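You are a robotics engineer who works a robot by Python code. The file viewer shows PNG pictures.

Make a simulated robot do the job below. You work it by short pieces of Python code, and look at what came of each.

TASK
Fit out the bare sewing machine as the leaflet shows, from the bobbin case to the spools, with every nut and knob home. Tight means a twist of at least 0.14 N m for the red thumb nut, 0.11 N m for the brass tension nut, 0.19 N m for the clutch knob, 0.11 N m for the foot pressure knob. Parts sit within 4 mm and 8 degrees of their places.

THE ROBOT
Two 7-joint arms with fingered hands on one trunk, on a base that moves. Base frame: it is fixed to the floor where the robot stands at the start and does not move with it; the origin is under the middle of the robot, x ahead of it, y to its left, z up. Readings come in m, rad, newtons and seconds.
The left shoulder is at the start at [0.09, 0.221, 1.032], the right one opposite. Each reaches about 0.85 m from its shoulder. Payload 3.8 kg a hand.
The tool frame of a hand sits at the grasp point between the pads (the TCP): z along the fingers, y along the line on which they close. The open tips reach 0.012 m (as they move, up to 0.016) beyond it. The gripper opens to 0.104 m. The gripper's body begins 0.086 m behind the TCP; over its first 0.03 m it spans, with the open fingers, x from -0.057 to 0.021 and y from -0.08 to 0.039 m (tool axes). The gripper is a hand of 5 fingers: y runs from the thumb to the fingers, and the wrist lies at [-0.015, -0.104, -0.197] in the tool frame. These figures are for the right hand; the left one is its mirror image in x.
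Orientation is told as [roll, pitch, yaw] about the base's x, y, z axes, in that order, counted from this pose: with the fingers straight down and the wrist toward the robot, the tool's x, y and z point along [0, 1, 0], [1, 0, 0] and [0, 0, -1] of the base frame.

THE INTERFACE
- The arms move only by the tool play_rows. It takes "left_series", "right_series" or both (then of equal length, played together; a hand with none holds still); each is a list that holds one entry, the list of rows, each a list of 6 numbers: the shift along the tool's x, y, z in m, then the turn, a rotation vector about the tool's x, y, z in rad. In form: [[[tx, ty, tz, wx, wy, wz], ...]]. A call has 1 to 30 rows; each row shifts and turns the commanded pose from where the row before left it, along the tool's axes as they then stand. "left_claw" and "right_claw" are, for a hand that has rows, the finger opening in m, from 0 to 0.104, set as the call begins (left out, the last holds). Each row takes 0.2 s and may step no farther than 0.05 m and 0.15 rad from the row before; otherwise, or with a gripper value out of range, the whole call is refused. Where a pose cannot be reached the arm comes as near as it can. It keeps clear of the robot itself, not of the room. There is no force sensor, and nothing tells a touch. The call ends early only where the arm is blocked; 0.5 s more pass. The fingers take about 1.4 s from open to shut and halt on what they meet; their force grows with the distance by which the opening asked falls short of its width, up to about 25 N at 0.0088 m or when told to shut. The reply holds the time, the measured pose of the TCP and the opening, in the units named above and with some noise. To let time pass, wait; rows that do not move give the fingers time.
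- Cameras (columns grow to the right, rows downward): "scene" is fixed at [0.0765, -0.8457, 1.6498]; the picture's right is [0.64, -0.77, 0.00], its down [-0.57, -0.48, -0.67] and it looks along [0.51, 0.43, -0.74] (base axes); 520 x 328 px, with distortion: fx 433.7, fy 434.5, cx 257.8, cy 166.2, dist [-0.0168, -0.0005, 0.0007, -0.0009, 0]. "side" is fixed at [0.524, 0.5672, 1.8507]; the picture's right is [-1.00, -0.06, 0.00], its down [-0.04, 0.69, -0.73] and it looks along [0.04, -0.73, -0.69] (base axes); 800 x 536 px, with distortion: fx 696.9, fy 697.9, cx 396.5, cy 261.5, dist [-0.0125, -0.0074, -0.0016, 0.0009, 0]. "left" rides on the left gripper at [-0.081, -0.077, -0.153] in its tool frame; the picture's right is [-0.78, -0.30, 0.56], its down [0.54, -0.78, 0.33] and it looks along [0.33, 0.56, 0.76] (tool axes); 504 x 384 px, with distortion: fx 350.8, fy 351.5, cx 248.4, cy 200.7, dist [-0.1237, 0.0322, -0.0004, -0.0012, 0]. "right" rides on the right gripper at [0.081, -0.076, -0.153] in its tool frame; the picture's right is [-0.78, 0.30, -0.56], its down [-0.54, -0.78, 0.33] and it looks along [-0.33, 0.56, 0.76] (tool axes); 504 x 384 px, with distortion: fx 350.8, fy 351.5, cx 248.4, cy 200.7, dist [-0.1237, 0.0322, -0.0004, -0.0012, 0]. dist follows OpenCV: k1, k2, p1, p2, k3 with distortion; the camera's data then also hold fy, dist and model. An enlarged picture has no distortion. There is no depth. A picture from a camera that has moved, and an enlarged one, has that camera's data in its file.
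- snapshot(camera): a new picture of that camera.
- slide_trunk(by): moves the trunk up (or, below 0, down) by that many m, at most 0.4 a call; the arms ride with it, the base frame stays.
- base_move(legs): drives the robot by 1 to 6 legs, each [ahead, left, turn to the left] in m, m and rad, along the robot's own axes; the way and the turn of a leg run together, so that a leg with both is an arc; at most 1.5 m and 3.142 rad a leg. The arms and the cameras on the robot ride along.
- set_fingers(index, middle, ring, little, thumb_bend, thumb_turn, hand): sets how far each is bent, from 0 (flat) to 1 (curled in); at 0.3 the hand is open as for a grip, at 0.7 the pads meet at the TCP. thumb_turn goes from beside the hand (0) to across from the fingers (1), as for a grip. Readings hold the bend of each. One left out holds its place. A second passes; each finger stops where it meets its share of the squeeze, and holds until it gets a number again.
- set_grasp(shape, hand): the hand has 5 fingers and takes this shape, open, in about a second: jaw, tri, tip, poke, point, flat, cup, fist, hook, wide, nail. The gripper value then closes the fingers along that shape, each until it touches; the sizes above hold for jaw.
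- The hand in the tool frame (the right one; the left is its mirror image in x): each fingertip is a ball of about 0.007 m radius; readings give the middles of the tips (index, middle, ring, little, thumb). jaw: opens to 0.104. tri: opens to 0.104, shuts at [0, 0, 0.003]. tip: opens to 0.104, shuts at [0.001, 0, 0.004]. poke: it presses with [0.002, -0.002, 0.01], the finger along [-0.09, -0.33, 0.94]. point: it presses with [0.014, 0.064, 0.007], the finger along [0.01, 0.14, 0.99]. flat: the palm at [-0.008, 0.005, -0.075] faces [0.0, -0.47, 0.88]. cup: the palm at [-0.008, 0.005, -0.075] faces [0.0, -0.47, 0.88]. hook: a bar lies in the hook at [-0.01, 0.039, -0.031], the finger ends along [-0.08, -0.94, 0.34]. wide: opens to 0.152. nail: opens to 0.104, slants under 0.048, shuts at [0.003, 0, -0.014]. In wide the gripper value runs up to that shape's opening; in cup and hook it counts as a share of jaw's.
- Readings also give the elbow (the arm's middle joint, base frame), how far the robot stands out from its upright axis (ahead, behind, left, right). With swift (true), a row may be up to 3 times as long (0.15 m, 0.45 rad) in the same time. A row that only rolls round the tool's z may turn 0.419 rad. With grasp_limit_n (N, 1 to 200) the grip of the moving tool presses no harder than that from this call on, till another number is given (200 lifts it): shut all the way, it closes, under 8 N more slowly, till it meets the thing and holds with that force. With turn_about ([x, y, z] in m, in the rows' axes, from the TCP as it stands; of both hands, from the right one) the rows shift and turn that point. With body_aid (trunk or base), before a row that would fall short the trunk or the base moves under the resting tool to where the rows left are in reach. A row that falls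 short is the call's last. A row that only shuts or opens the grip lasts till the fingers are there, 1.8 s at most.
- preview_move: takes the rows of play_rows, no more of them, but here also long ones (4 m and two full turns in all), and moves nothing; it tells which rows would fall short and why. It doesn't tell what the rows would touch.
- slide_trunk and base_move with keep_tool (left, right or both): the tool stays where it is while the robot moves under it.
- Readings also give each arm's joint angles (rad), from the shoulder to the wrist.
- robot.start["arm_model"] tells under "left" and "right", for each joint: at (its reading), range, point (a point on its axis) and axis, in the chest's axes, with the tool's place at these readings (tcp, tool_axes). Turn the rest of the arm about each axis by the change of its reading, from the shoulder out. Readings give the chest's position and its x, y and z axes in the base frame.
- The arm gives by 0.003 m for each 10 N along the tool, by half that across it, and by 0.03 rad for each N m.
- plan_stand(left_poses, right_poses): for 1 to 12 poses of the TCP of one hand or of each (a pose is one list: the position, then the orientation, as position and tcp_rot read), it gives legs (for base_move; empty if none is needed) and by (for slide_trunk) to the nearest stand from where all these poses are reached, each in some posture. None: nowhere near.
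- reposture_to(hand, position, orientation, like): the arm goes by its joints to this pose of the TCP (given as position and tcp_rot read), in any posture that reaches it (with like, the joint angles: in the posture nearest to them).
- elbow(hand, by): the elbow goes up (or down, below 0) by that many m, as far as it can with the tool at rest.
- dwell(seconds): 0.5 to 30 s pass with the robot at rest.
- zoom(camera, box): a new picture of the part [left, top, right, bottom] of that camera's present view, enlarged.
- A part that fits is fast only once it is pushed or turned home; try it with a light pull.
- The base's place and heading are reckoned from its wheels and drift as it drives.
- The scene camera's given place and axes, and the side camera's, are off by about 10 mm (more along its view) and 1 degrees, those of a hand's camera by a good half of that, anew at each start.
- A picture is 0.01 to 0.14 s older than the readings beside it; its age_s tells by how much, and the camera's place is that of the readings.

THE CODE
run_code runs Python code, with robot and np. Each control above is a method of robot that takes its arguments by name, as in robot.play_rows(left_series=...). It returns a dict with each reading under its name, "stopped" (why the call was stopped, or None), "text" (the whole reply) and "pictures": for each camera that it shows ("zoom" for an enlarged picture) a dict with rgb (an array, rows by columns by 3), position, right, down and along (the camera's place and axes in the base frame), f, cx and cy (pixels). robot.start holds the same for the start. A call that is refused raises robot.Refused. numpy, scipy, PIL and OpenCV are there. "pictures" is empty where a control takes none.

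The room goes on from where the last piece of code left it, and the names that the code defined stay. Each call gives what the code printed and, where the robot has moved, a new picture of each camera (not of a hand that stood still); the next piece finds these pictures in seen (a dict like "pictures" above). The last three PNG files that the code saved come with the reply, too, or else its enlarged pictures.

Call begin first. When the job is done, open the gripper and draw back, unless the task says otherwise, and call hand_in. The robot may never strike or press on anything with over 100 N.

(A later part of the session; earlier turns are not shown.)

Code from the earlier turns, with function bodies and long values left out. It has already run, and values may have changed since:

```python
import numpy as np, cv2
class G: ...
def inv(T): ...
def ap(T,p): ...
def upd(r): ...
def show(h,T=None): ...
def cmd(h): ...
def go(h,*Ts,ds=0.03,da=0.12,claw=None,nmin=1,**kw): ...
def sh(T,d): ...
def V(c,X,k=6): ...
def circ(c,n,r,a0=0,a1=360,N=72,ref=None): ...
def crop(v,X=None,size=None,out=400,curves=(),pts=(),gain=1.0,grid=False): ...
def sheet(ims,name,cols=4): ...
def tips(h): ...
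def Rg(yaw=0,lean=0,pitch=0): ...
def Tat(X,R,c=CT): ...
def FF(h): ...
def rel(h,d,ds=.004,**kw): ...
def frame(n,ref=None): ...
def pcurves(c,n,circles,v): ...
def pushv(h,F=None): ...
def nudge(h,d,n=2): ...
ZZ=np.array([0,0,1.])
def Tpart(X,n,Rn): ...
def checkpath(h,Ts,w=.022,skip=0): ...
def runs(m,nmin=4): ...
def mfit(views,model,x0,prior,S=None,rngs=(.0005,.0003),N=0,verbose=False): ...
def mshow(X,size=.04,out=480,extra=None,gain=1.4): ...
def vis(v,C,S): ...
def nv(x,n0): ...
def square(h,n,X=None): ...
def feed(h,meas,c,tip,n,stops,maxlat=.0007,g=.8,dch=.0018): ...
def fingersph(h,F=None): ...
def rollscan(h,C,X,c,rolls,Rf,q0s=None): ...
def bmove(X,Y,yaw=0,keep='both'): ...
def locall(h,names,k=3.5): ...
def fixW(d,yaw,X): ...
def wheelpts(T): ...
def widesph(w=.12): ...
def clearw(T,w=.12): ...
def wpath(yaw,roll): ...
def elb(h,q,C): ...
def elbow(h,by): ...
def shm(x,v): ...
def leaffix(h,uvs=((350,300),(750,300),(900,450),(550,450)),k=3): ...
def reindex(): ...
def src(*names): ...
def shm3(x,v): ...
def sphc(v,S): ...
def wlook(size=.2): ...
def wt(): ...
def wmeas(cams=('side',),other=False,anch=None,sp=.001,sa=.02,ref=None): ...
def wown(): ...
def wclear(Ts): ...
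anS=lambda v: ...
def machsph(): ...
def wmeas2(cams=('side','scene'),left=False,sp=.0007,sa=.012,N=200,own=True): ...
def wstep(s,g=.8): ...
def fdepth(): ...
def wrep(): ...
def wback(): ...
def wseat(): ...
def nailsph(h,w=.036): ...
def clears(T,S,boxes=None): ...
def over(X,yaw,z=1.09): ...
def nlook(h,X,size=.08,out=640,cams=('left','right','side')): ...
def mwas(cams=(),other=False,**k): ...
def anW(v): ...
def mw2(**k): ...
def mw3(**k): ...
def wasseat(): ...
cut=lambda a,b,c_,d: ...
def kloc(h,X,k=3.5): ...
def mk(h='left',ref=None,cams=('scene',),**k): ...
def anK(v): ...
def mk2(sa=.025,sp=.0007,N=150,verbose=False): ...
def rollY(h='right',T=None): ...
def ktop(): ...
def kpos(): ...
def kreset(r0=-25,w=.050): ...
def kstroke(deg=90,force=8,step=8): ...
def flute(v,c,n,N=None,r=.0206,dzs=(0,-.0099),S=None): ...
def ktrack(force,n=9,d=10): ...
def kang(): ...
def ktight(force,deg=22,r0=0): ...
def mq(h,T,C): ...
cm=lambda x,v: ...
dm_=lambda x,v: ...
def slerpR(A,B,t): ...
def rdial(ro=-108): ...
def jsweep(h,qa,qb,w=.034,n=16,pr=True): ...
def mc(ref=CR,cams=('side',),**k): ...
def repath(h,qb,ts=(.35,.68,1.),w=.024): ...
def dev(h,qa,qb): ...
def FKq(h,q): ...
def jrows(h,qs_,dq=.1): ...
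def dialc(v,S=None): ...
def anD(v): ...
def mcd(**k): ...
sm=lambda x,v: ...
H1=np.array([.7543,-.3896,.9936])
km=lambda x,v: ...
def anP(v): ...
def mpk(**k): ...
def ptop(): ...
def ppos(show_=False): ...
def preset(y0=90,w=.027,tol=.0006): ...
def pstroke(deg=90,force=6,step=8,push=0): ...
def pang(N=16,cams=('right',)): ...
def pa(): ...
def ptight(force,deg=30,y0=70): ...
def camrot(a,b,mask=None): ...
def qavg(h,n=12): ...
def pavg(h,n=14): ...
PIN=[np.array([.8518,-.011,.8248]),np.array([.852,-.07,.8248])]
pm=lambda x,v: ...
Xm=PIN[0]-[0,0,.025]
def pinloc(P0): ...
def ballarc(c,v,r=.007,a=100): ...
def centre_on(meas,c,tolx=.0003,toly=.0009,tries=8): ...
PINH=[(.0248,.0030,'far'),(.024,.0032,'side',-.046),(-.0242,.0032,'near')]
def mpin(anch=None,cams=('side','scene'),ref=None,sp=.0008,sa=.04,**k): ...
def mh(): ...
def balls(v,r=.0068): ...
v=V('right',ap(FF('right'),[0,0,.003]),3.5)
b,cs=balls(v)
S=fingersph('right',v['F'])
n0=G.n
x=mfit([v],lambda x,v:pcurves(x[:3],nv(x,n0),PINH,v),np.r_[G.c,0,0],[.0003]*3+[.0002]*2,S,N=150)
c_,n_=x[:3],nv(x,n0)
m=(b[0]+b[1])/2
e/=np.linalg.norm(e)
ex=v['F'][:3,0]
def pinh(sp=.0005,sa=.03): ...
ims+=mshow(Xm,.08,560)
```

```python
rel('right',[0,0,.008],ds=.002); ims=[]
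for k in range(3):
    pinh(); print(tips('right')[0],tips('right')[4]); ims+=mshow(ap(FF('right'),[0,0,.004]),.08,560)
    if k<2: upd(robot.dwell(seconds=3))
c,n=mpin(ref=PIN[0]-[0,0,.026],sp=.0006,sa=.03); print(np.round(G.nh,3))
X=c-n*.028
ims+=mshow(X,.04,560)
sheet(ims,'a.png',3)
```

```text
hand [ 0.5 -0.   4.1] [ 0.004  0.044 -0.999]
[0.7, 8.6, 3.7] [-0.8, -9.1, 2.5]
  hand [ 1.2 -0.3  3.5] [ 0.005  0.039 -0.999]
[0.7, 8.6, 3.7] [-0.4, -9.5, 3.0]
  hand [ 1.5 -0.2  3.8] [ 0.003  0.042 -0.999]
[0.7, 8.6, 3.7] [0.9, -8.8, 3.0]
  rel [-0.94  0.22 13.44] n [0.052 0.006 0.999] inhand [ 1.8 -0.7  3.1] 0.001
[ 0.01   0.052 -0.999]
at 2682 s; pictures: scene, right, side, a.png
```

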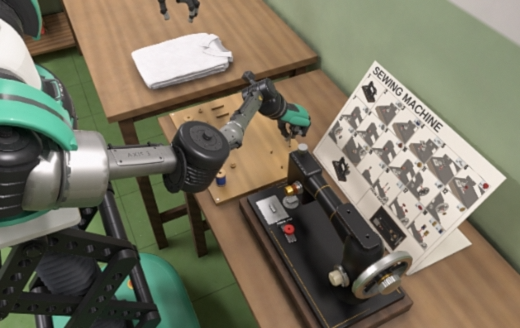

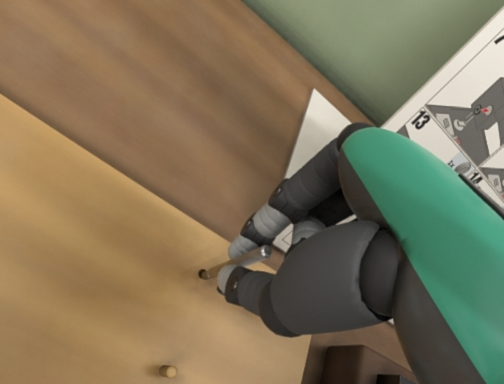

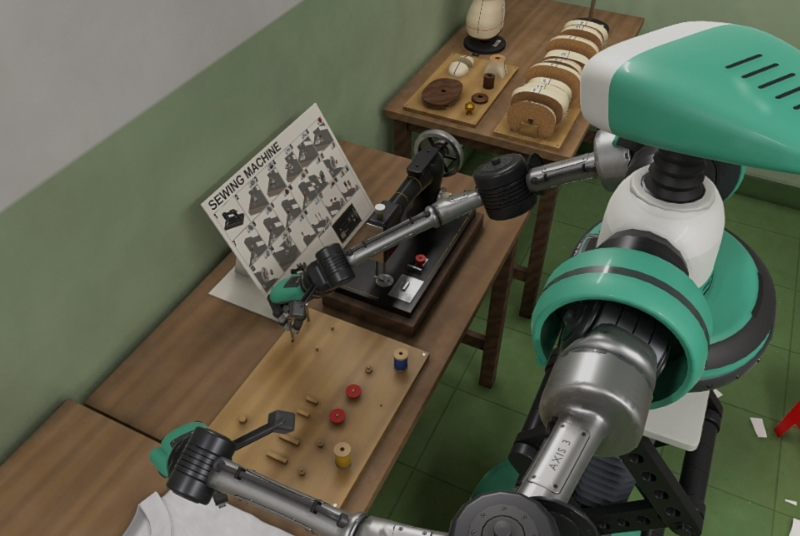

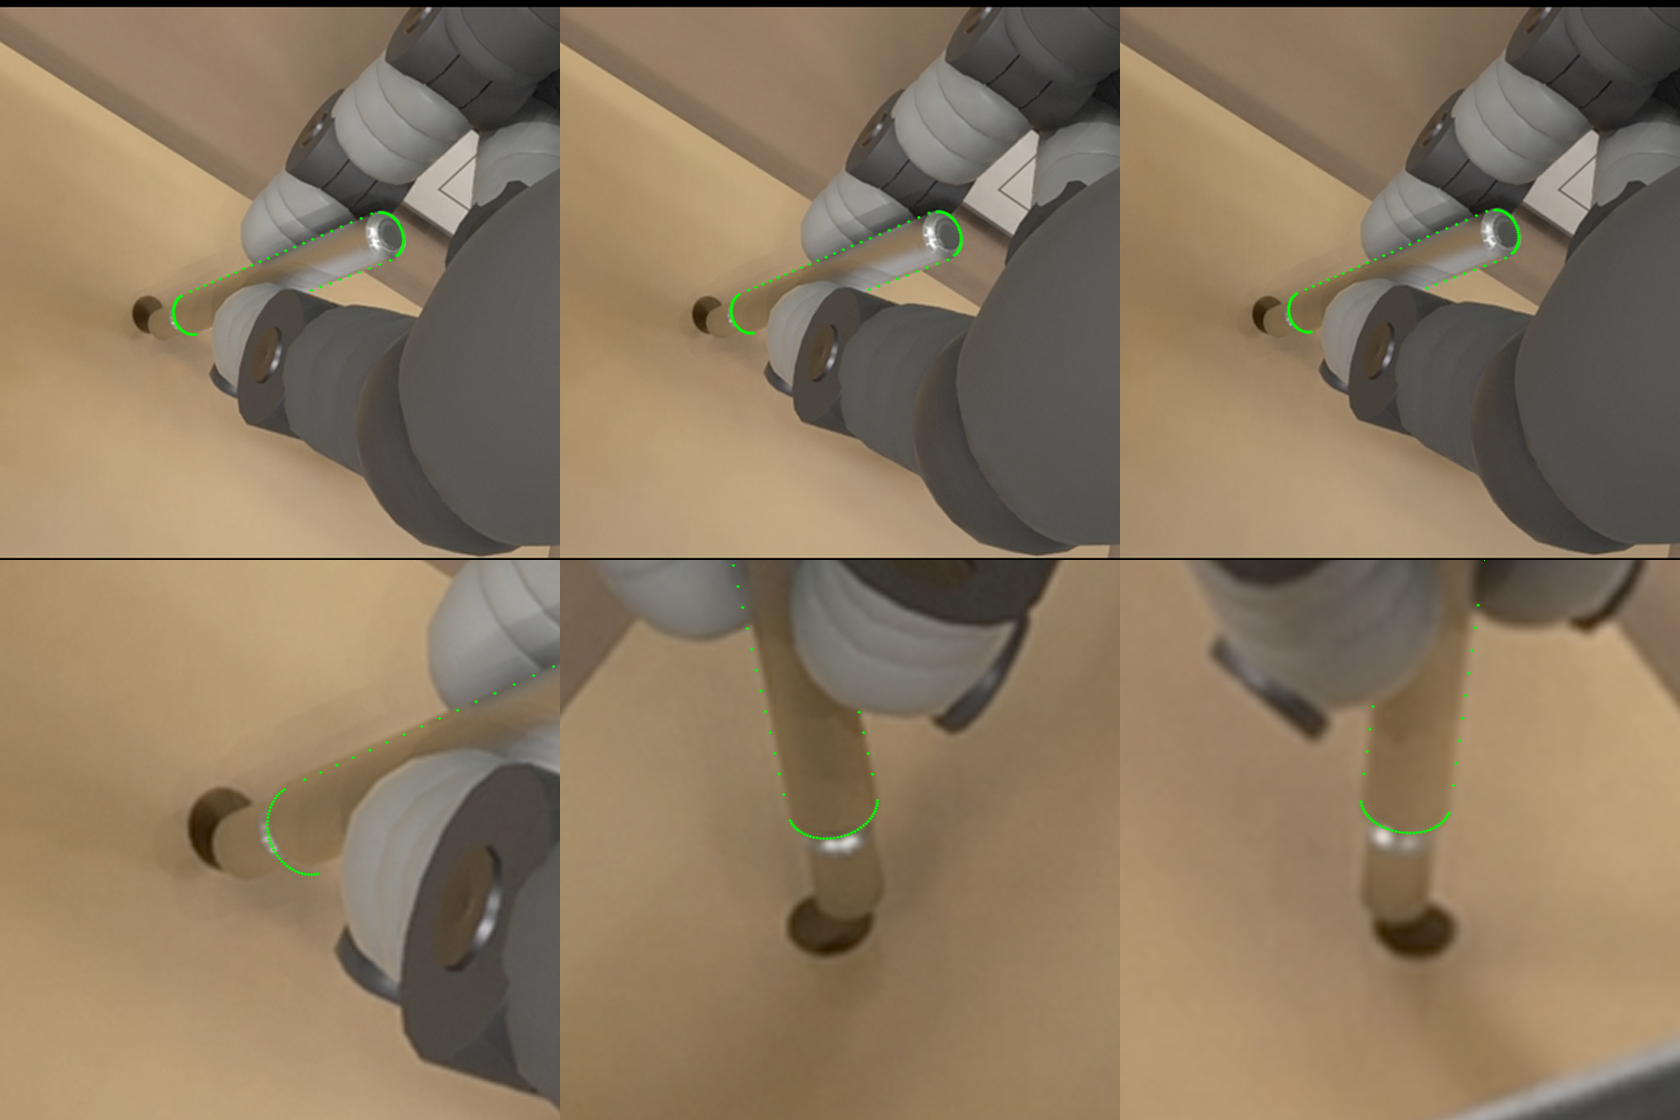

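```python
def pindx():
    v=V('right',ap(FF('right'),[0,0,.003]),3.0); b,cs=balls(v); F=v['F']
    S=fingersph('right',F); n0=F[:3,:3]@G.nh
    x=mfit([v],lambda x,v:pcurves(x[:3],nv(x,n0),PINH,v),np.r_[ap(F,G.ch),0,0],[.0004]*3+[.0003]*2,S,N=150); c_,n_=x[:3],nv(x,n0)
    m=(b[0]+b[1])/2; e=np.cross(n_,m-v['position']); e/=np.linalg.norm(e); ex=F[:3,0]; e*=np.sign(ex@e); O=ap(F,[0,0,.003])
    print('s pin %.2f index %.2f thumb %.2f dx %.2f'%((c_-O)@e*1000,(b[0]-O)@e*1000,(b[1]-O)@e*1000,(c_-m)@e/(ex@e)*1000),np.round(F[:3,:3].T@n_,3),G.r['right_grip_width'],G.r['time_s'])
    return crop(v,O,.06,480,curves=cs+[np.vstack(pcurves(c_,n_,PINH,v))],gain=1.3)
ims=[pindx()]
for k in range(3): upd(robot.dwell(seconds=2)); ims.append(pindx())
sheet(ims,'a.png',4)
```

```text
s pin 0.96 index 6.13 thumb -4.75 dx 0.37 [ 0.008  0.041 -0.999] 0.001 2681.9
s pin 0.97 index 6.07 thumb -4.75 dx 0.43 [ 0.007  0.043 -0.999] 0.001 2683.9
s pin 0.94 index 5.97 thumb -4.53 dx 0.28 [ 0.061  0.051 -0.997] 0.003 2685.9
s pin 0.95 index 6.56 thumb -4.52 dx -0.09 [ 0.06   0.051 -0.997] 0.003 2687.9
at 2688 s; pictures: scene, side, a.png
```

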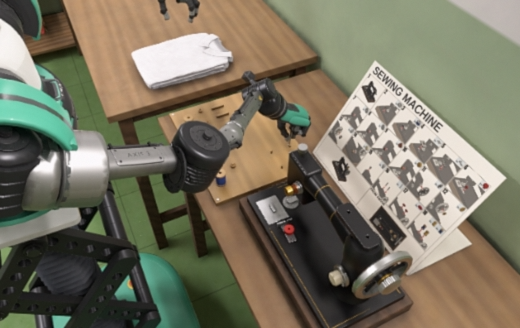

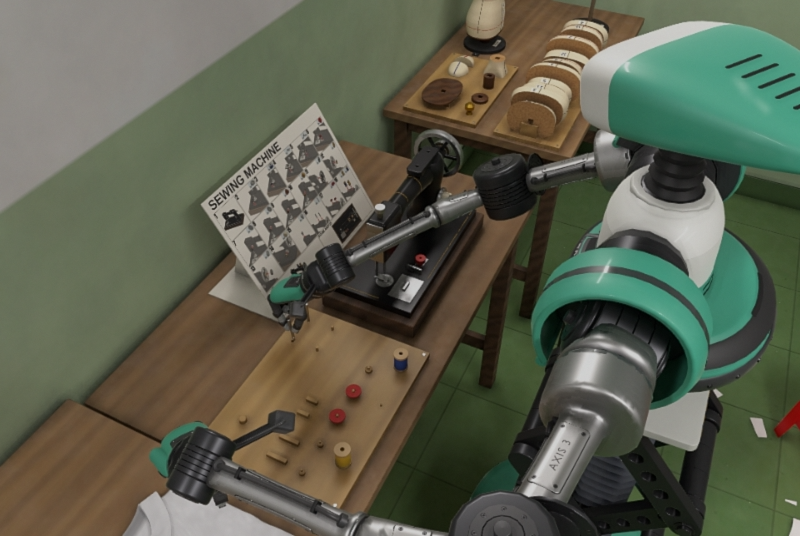

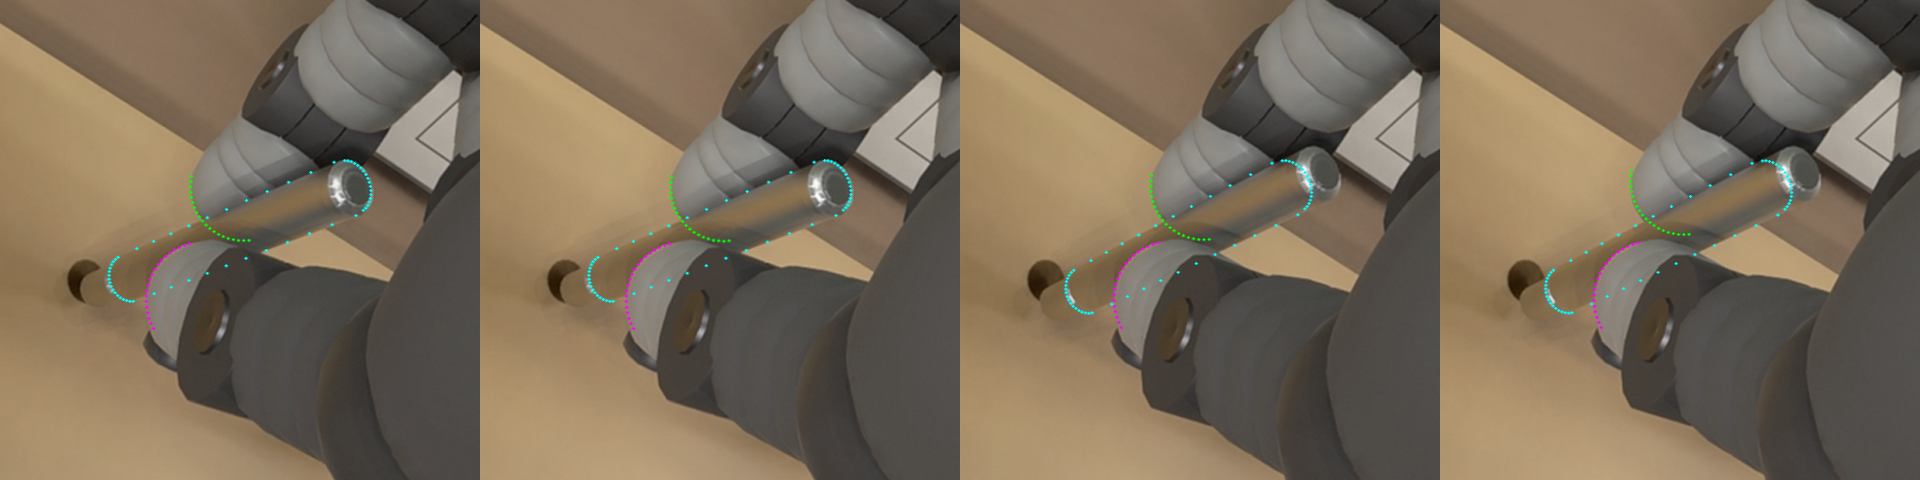

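```python
PINH=[(.0248,.0030,'far'),(.024,.0032,'side',-.046),(-.0242,.0032,'near'),(-.027,.0025,'side',-.005),(-.0332,.0023,'near')]
G.nh=np.array([.01,.11,-.994]); G.nh/=np.linalg.norm(G.nh)
c,n=mpin(ref=PIN[0]-[0,0,.026],sp=.0005,sa=.04,verbose=True); print(np.round(G.nh,3),tips('right')[0],tips('right')[4])
sheet(mshow(c-n*.008,.075,600),'a.png',3)
Tq=Tpart(H1+[0,0,.0342+.012],ZZ,Rg(15))
rt=[sh(cmd('right'),[0,0,.05]),sh(cmd('right'),[-.03,0,.2]),Tat([.78,-.12,1.085],Rg(5)),Tat([.76,-.30,1.085],Rg(15)),sh(Tq,[0,0,.02]),Tq]
checkpath('right',rt,.004)
```

```text
fit [ 0.852  -0.0119  0.8118  0.0004 -0.0002] [(51, 127, 0.2), (102, 129, 0.06), (71, 143, 0.15)]
  rel [-0.37 -0.47 13.32] n [ 0.131 -0.004  0.991] inhand [ 1.1 -0.2  3.2] 0.003
[-0.001  0.132 -0.991] [0.7, 8.6, 3.7] [0.1, -9.3, 2.0]
marg 0.41 clear (0.0354, [0, -9, 4]) arm 0.093 hh 0.261 [ 1.08  1.42 -1.06  1.95  1.26 -0.82  0.33]
at 2688 s; pictures: a.png
```

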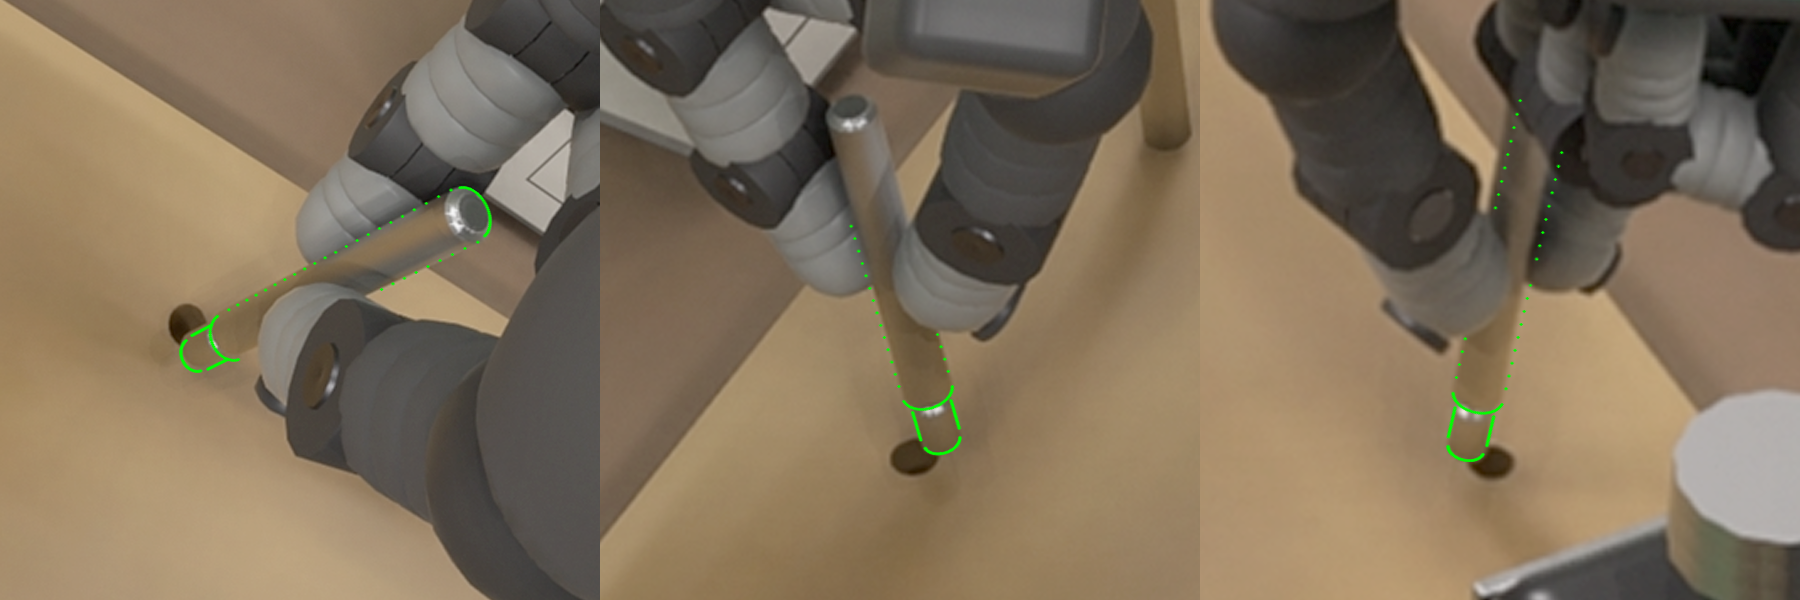

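```python
go('right',*rt,ds=.025)
print(show('right'),tips('right')[0],tips('right')[4])
HOLE=[(0,.0036)]
G.H=H1
def anH(v):
    S=fingersph('right'); F=FF('right'); c=ap(F,G.ch); n=F[:3,:3]@G.nh; S=np.vstack([S]+[np.r_[c-n*s,.0042] for s in np.arange(-.024,.034,.003)])
    return [C[i:j] for C in pcurves(G.H,ZZ,HOLE,v) for i,j in runs(vis(v,C,S))]
c,n=mpin(ref=H1,sp=.0007,sa=.05,verbose=True); print(np.round(G.nh,3),'tip',np.round((c-n*.0342-H1)*1000,2))
sheet(mshow(H1+[0,0,.025],.085,640,extra=anH),'a.png',3)
```

```text
right p=[ 0.7569 -0.3912  1.0431] rpy=[-0.2 -7.4 15.4] w=0.0046 q=[ 1.06  1.41 -1.03  1.93  1.27 -0.83  0.3 ] [1.0, 7.2, 3.4] [0.0, -9.4, 3.0]
  fit [ 0.755  -0.3896  1.0405 -0.0014 -0.0004] [(126, 177, 0.08), (72, 138, 0.14), (28, 82, 0.21)]
  rel [ 0.66  0.02 46.93] n [-0.066 -0.019  0.998] inhand [ 2.3 -1.   2. ] 0.0046
[-0.004  0.06  -0.998] tip [ 2.91  0.66 12.81]
at 2694 s; pictures: scene, right, side, a.png
```

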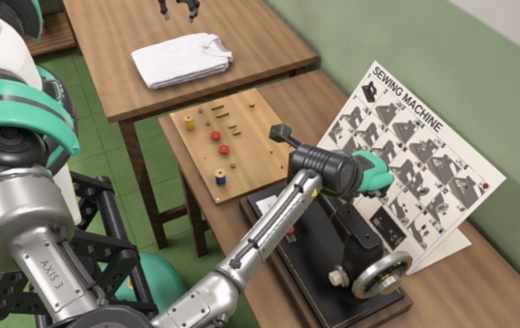

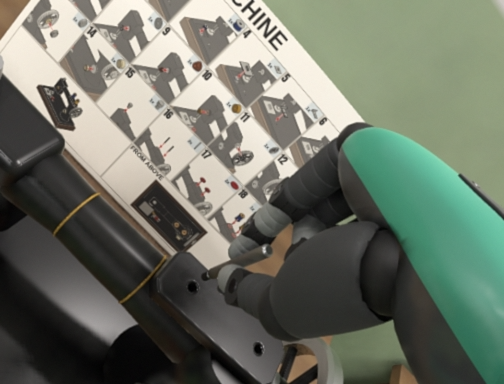

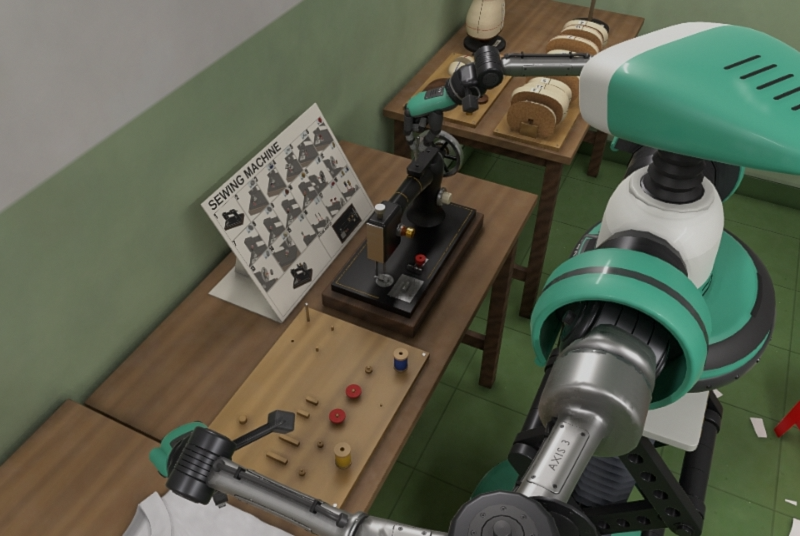

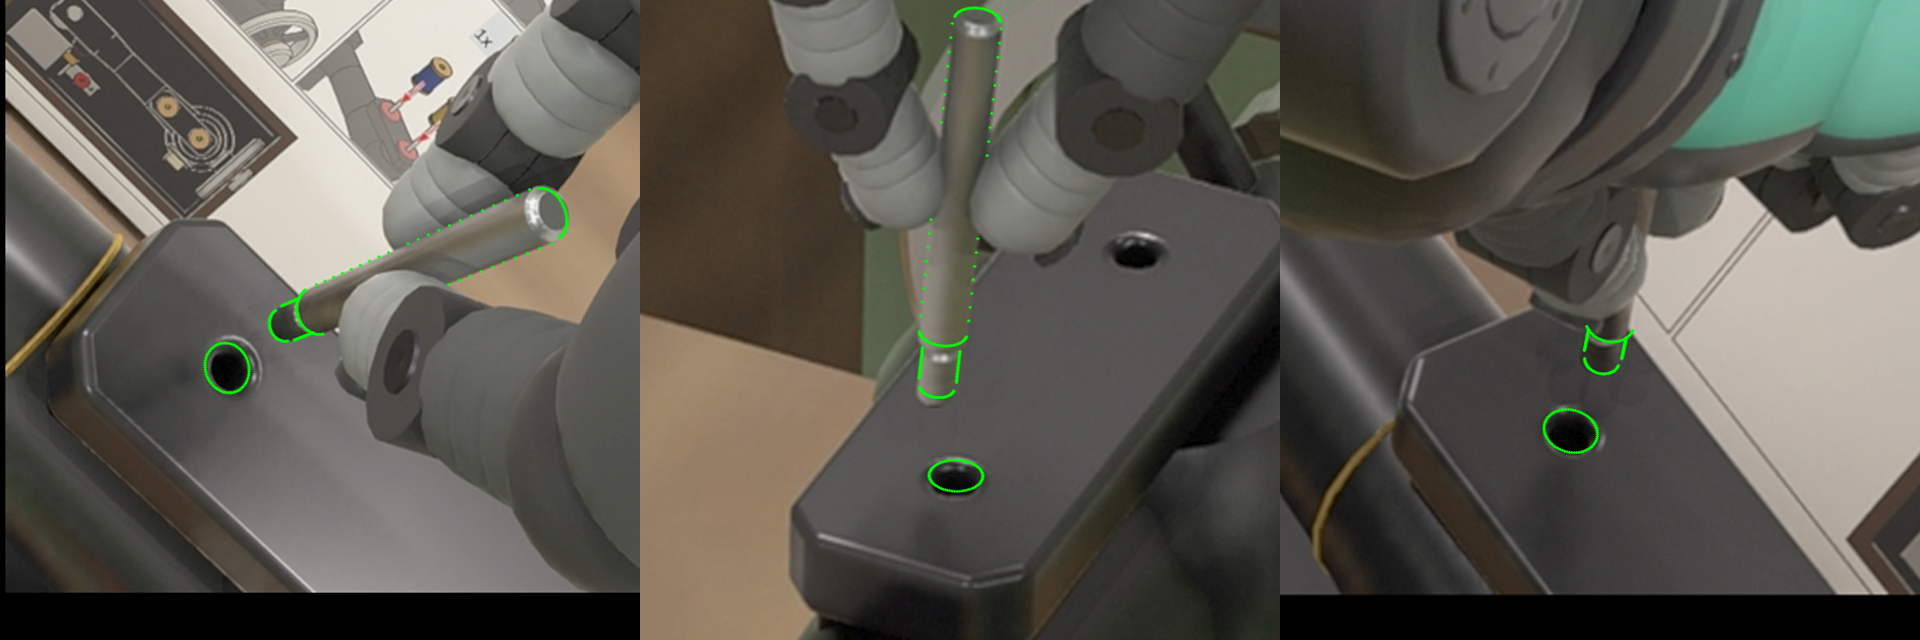

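```python
LP=.0342
def mph(**k):
    k.setdefault('sp',.0005); k.setdefault('sa',.03)
    c,n=mpin(ref=G.H,**k); print('      tip',np.round((c-n*LP-G.H)*1000,2),'nh',np.round(G.nh,3)); return c-n*LP
square('right',ZZ,H1+[0,0,LP+.006]); p=mph(anch=anH,verbose=True)
ims=mshow(H1+[0,0,.008],.04,600,extra=anH); ims.append(pindx()); sheet(ims,'a.png',3)
```

```text
anch right [-0.57 -0.01 -0.3 ] 32 48
  fit [ 0.7553 -0.3892  1.0336  0.0001 -0.0003] [(56, 172, 0.24), (98, 180, 0.14), (41, 96, 0.19)]
  rel [ 0.96  0.35 40.03] n [ 0.001 -0.017  1.   ] inhand [1.4 0.1 3.5] 0.0045
      tip [0.91 0.93 5.84] nh [-0.018  0.064 -0.998]
s pin 1.05 index 5.53 thumb -4.61 dx 0.80 [-0.018  0.079 -0.997] 0.0045 2694.8
at 2695 s; pictures: scene, right, side, a.png
```

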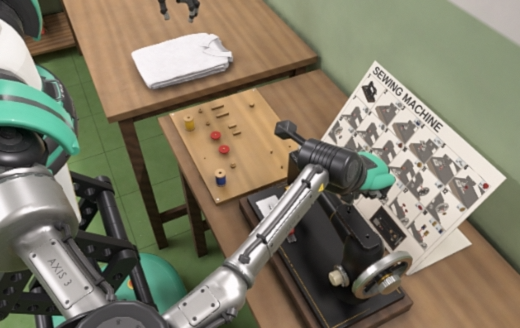

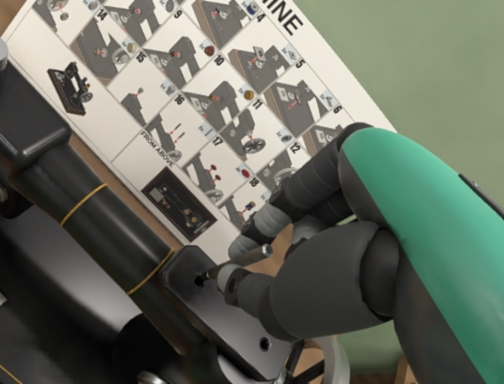

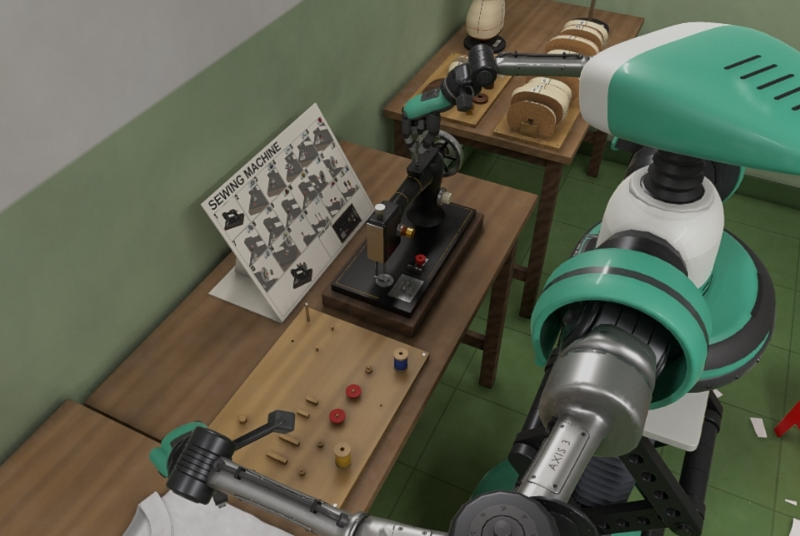

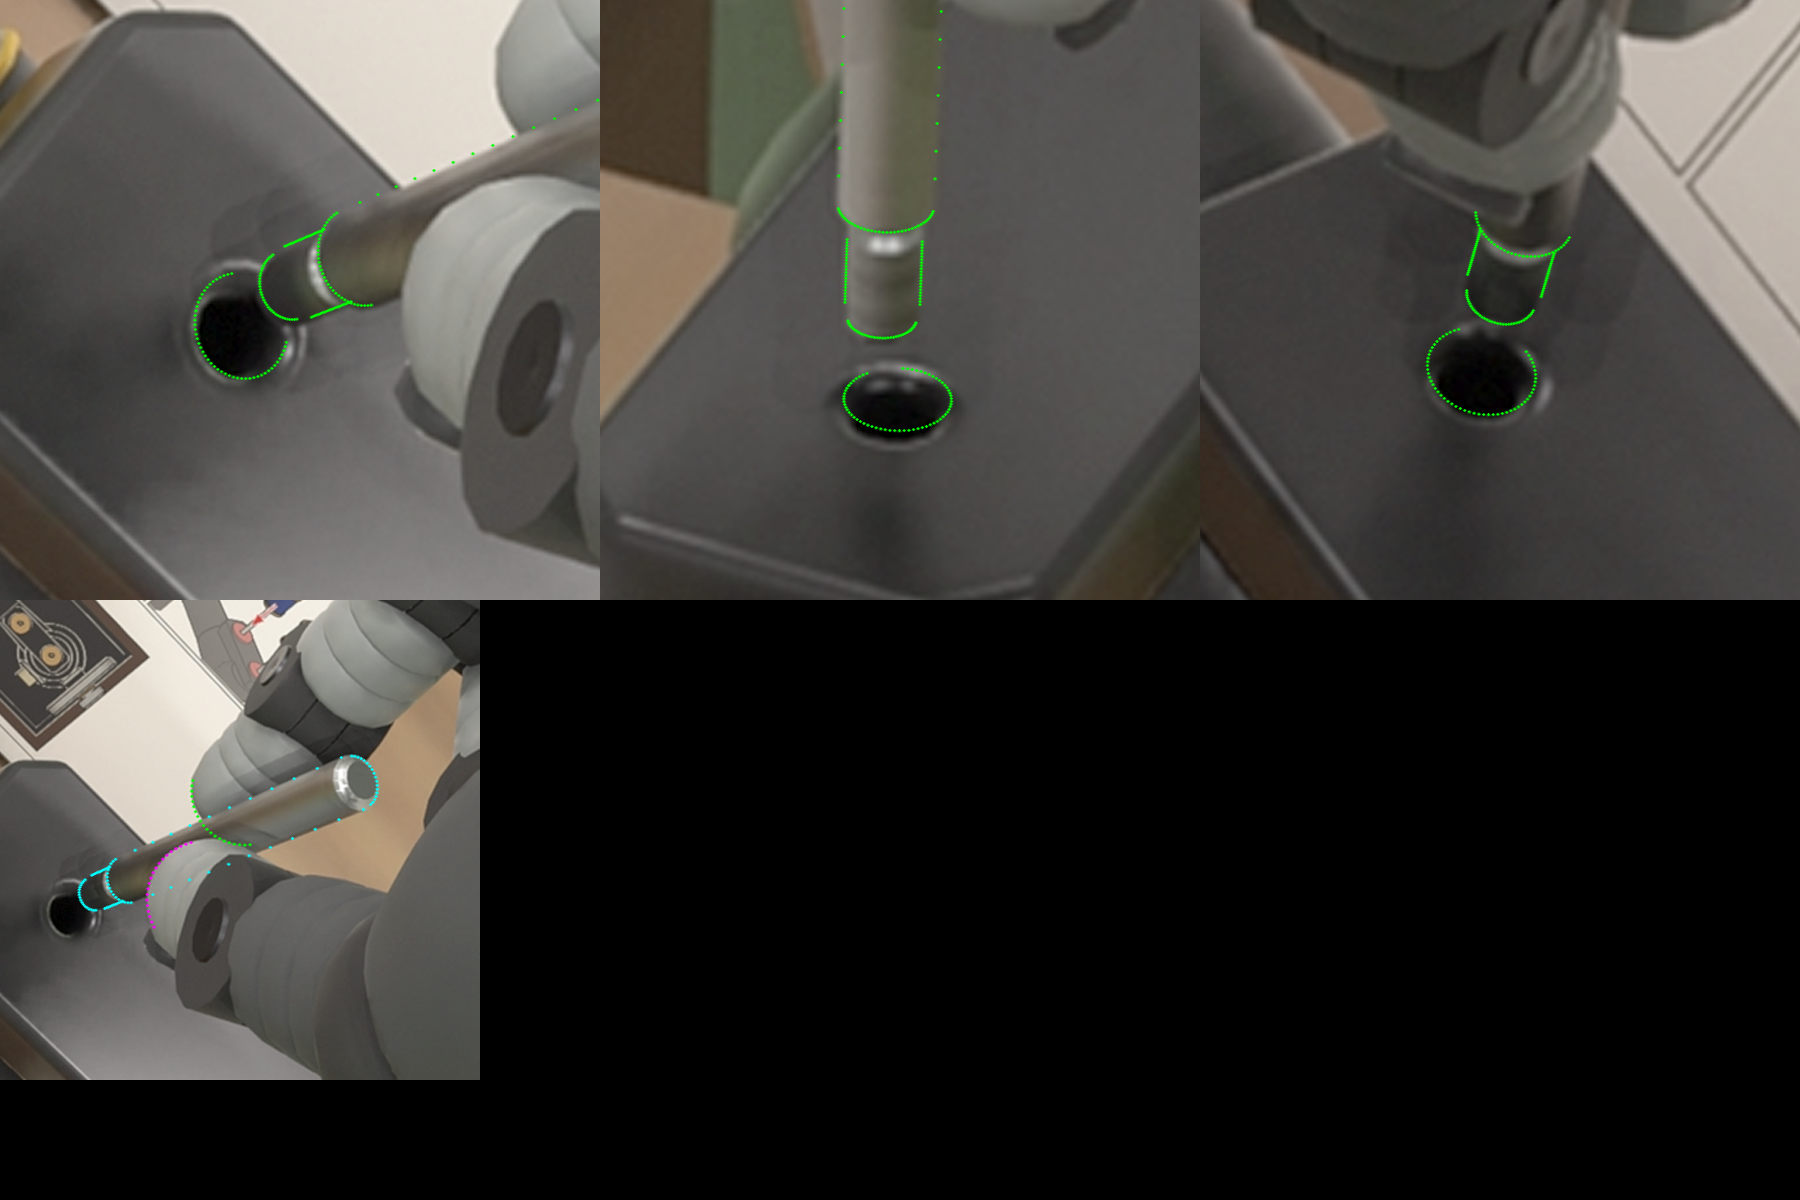

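```python
H1=np.array([.7545,-.3896,.9932]); H2=np.array([.7542,-.4494,.9932]); G.H=H1
ms=lambda:mph(anch=None)
p=ms()
p,ok=feed('right',ms,p,H1,ZZ,[.002,-.001,-.004],maxlat=.0009); print(ok,np.round(pushv('right')*1000,1))
sheet(mshow(H1+[0,0,.02],.07,600),'a.png',3)
```

```text
rel [ 0.96  0.47 41.01] n [ 0.01  -0.013  1.   ] inhand [ 1.6 -0.2  3.2] 0.0045
      tip [0.62 0.9  6.81] nh [-0.017  0.073 -0.997]
  rel [ 0.56  0.21 40.2 ] n [ 0.02  -0.018  1.   ] inhand [ 2.3 -0.9  2.4] 0.0045
      tip [-0.13  0.82  6.01] nh [-0.025  0.082 -0.996]
  rel [ 0.59 -0.71 36.76] n [ 0.006 -0.009  1.   ] inhand [ 1.7 -0.5  2.6] 0.0042
      tip [ 0.4  -0.4   2.56] nh [-0.012  0.07  -0.997]
  rel [-0.1  -1.26 31.59] n [-0.    -0.035  0.999] inhand [ 1.6 -0.4  3.8] 0.0042
      tip [-0.09 -0.05 -2.59] nh [-0.036  0.057 -0.998]
  rel [-0.53 -1.4  31.9 ] n [-0.002 -0.053  0.999] inhand [ 1.5 -0.4  2.1] 0.0042
      tip [-0.46  0.41 -2.26] nh [-0.053  0.052 -0.997]
True [ 0.7  0.4 -1. ]
at 2698 s; pictures: scene, right, side, a.png
```

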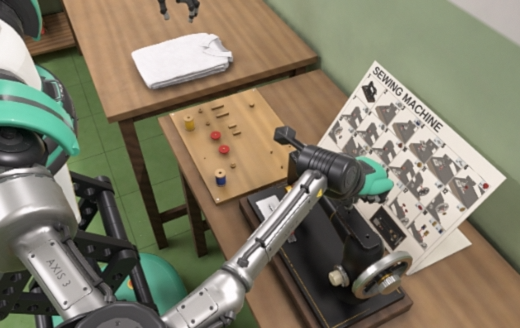

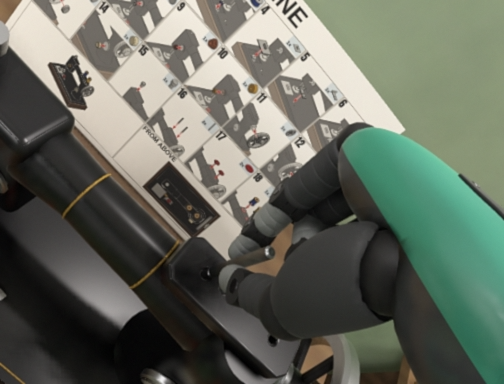

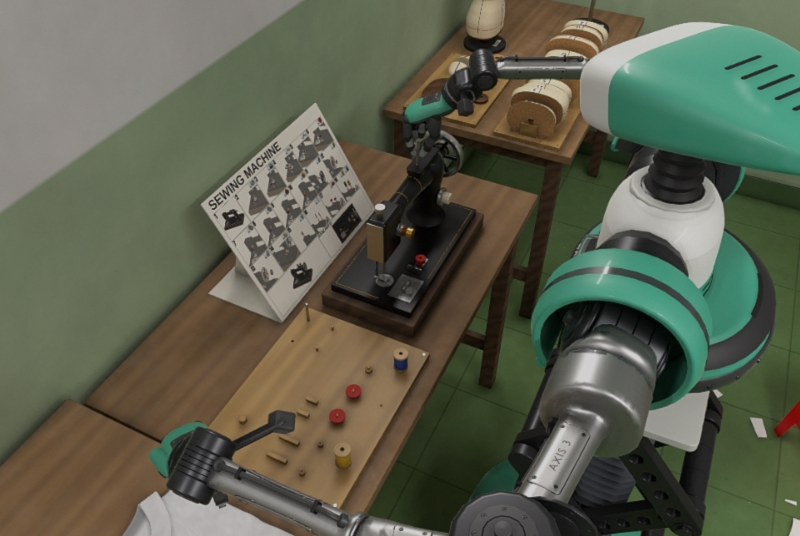

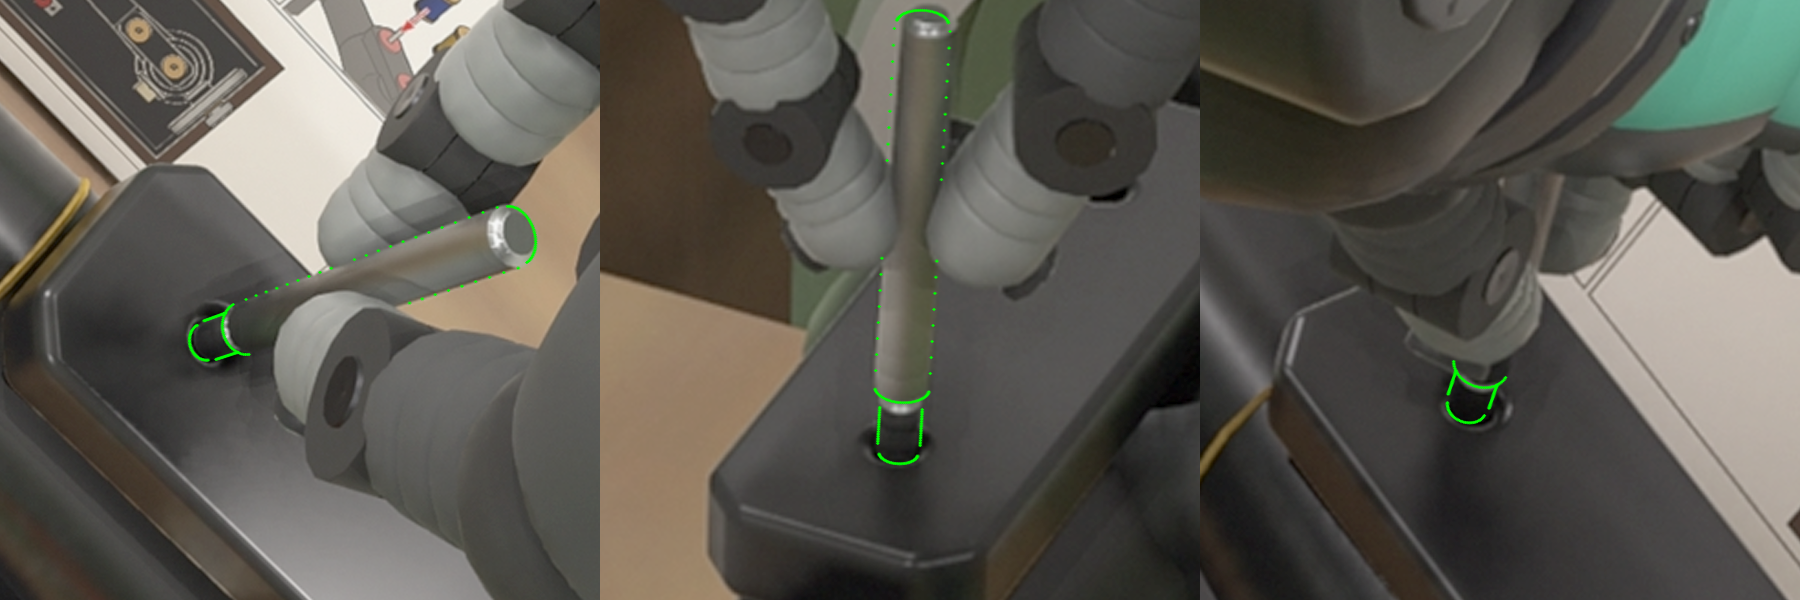

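```python
PINB=PINH[:3]; PINF=list(PINH); PINH=PINB
nudge('right',[.0006,.0012,0]); p=ms()
for k in range(3):
    e=H1-G.c; rel('right',np.r_[e[:2]*.6,-.002],ds=.001); p=ms(); pv=pushv('right'); print('   push',np.round(pv*1000,1),tips('right')[0],tips('right')[4])
    if pv[2]<-.002: break
sheet(mshow(H1+[0,0,.02],.07,600),'a.png',3)
```

```text
rel [-0.11 -0.14 32.26] n [ 0.003 -0.01   1.   ] inhand [ 2.1 -0.8  1.8] 0.0042
      tip [-0.22  0.22 -1.94] nh [-0.013  0.068 -0.998]
  rel [-0.31  0.99 32.14] n [0.013 0.008 1.   ] inhand [ 1.8 -0.6  1.5] 0.0042
      tip [-0.76  0.73 -2.05] nh [ 0.002  0.083 -0.997]
   push [ 0.5 -0.8 -2.6] [0.8, 7.6, 3.9] [-0.7, -9.1, 3.0]
at 2699 s; pictures: scene, side, a.png
```

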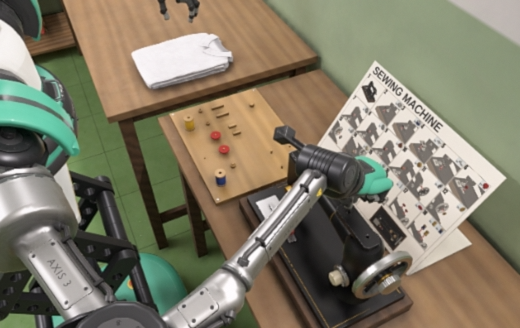

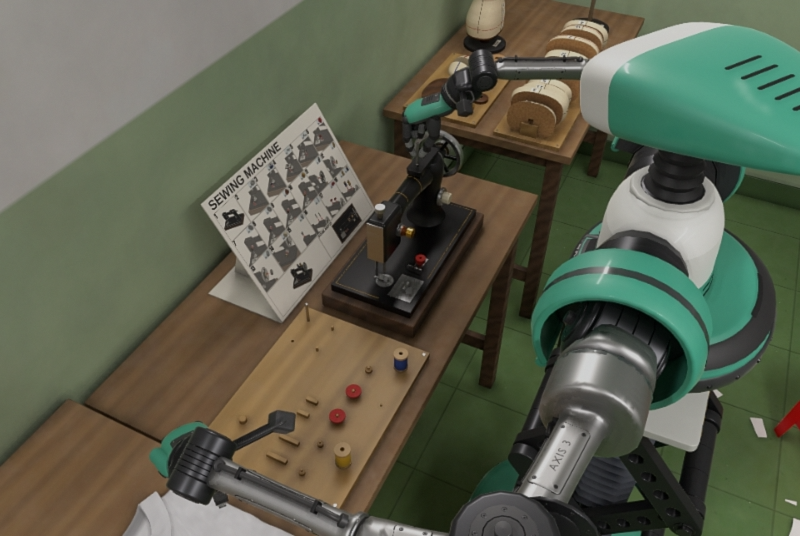

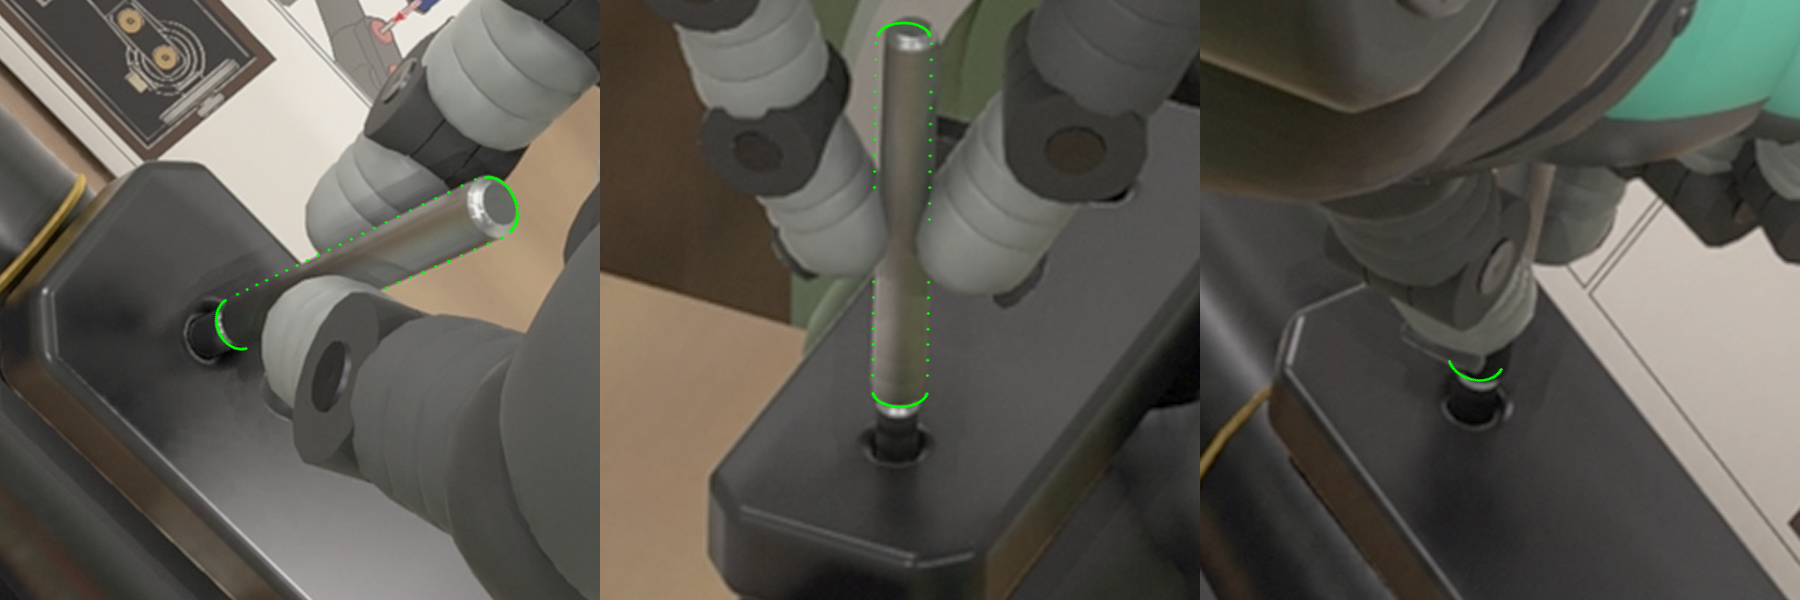

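```python
nudge('right',[0,0,.0015]); print(np.round(pushv('right')*1000,1))
X=H1+[0,0,.004]
ims=[crop(V('right',X,6),X,.022,640,gain=2.0),crop(V('side',X,6),X,.022,640,gain=2.0),crop(V('scene',X,6),X,.022,640,gain=2.0)]
sheet(ims,'a.png',3); p=ms()
```

```text
[-0.1 -0.2 -0.8]
  rel [ 0.85  0.5  32.09] n [0.031 0.004 1.   ] inhand [ 1.9 -0.7  1.9] 0.0042
      tip [-0.22  0.36 -2.09] nh [-0.006  0.098 -0.995]
at 2700 s; pictures: scene, side, a.png
```

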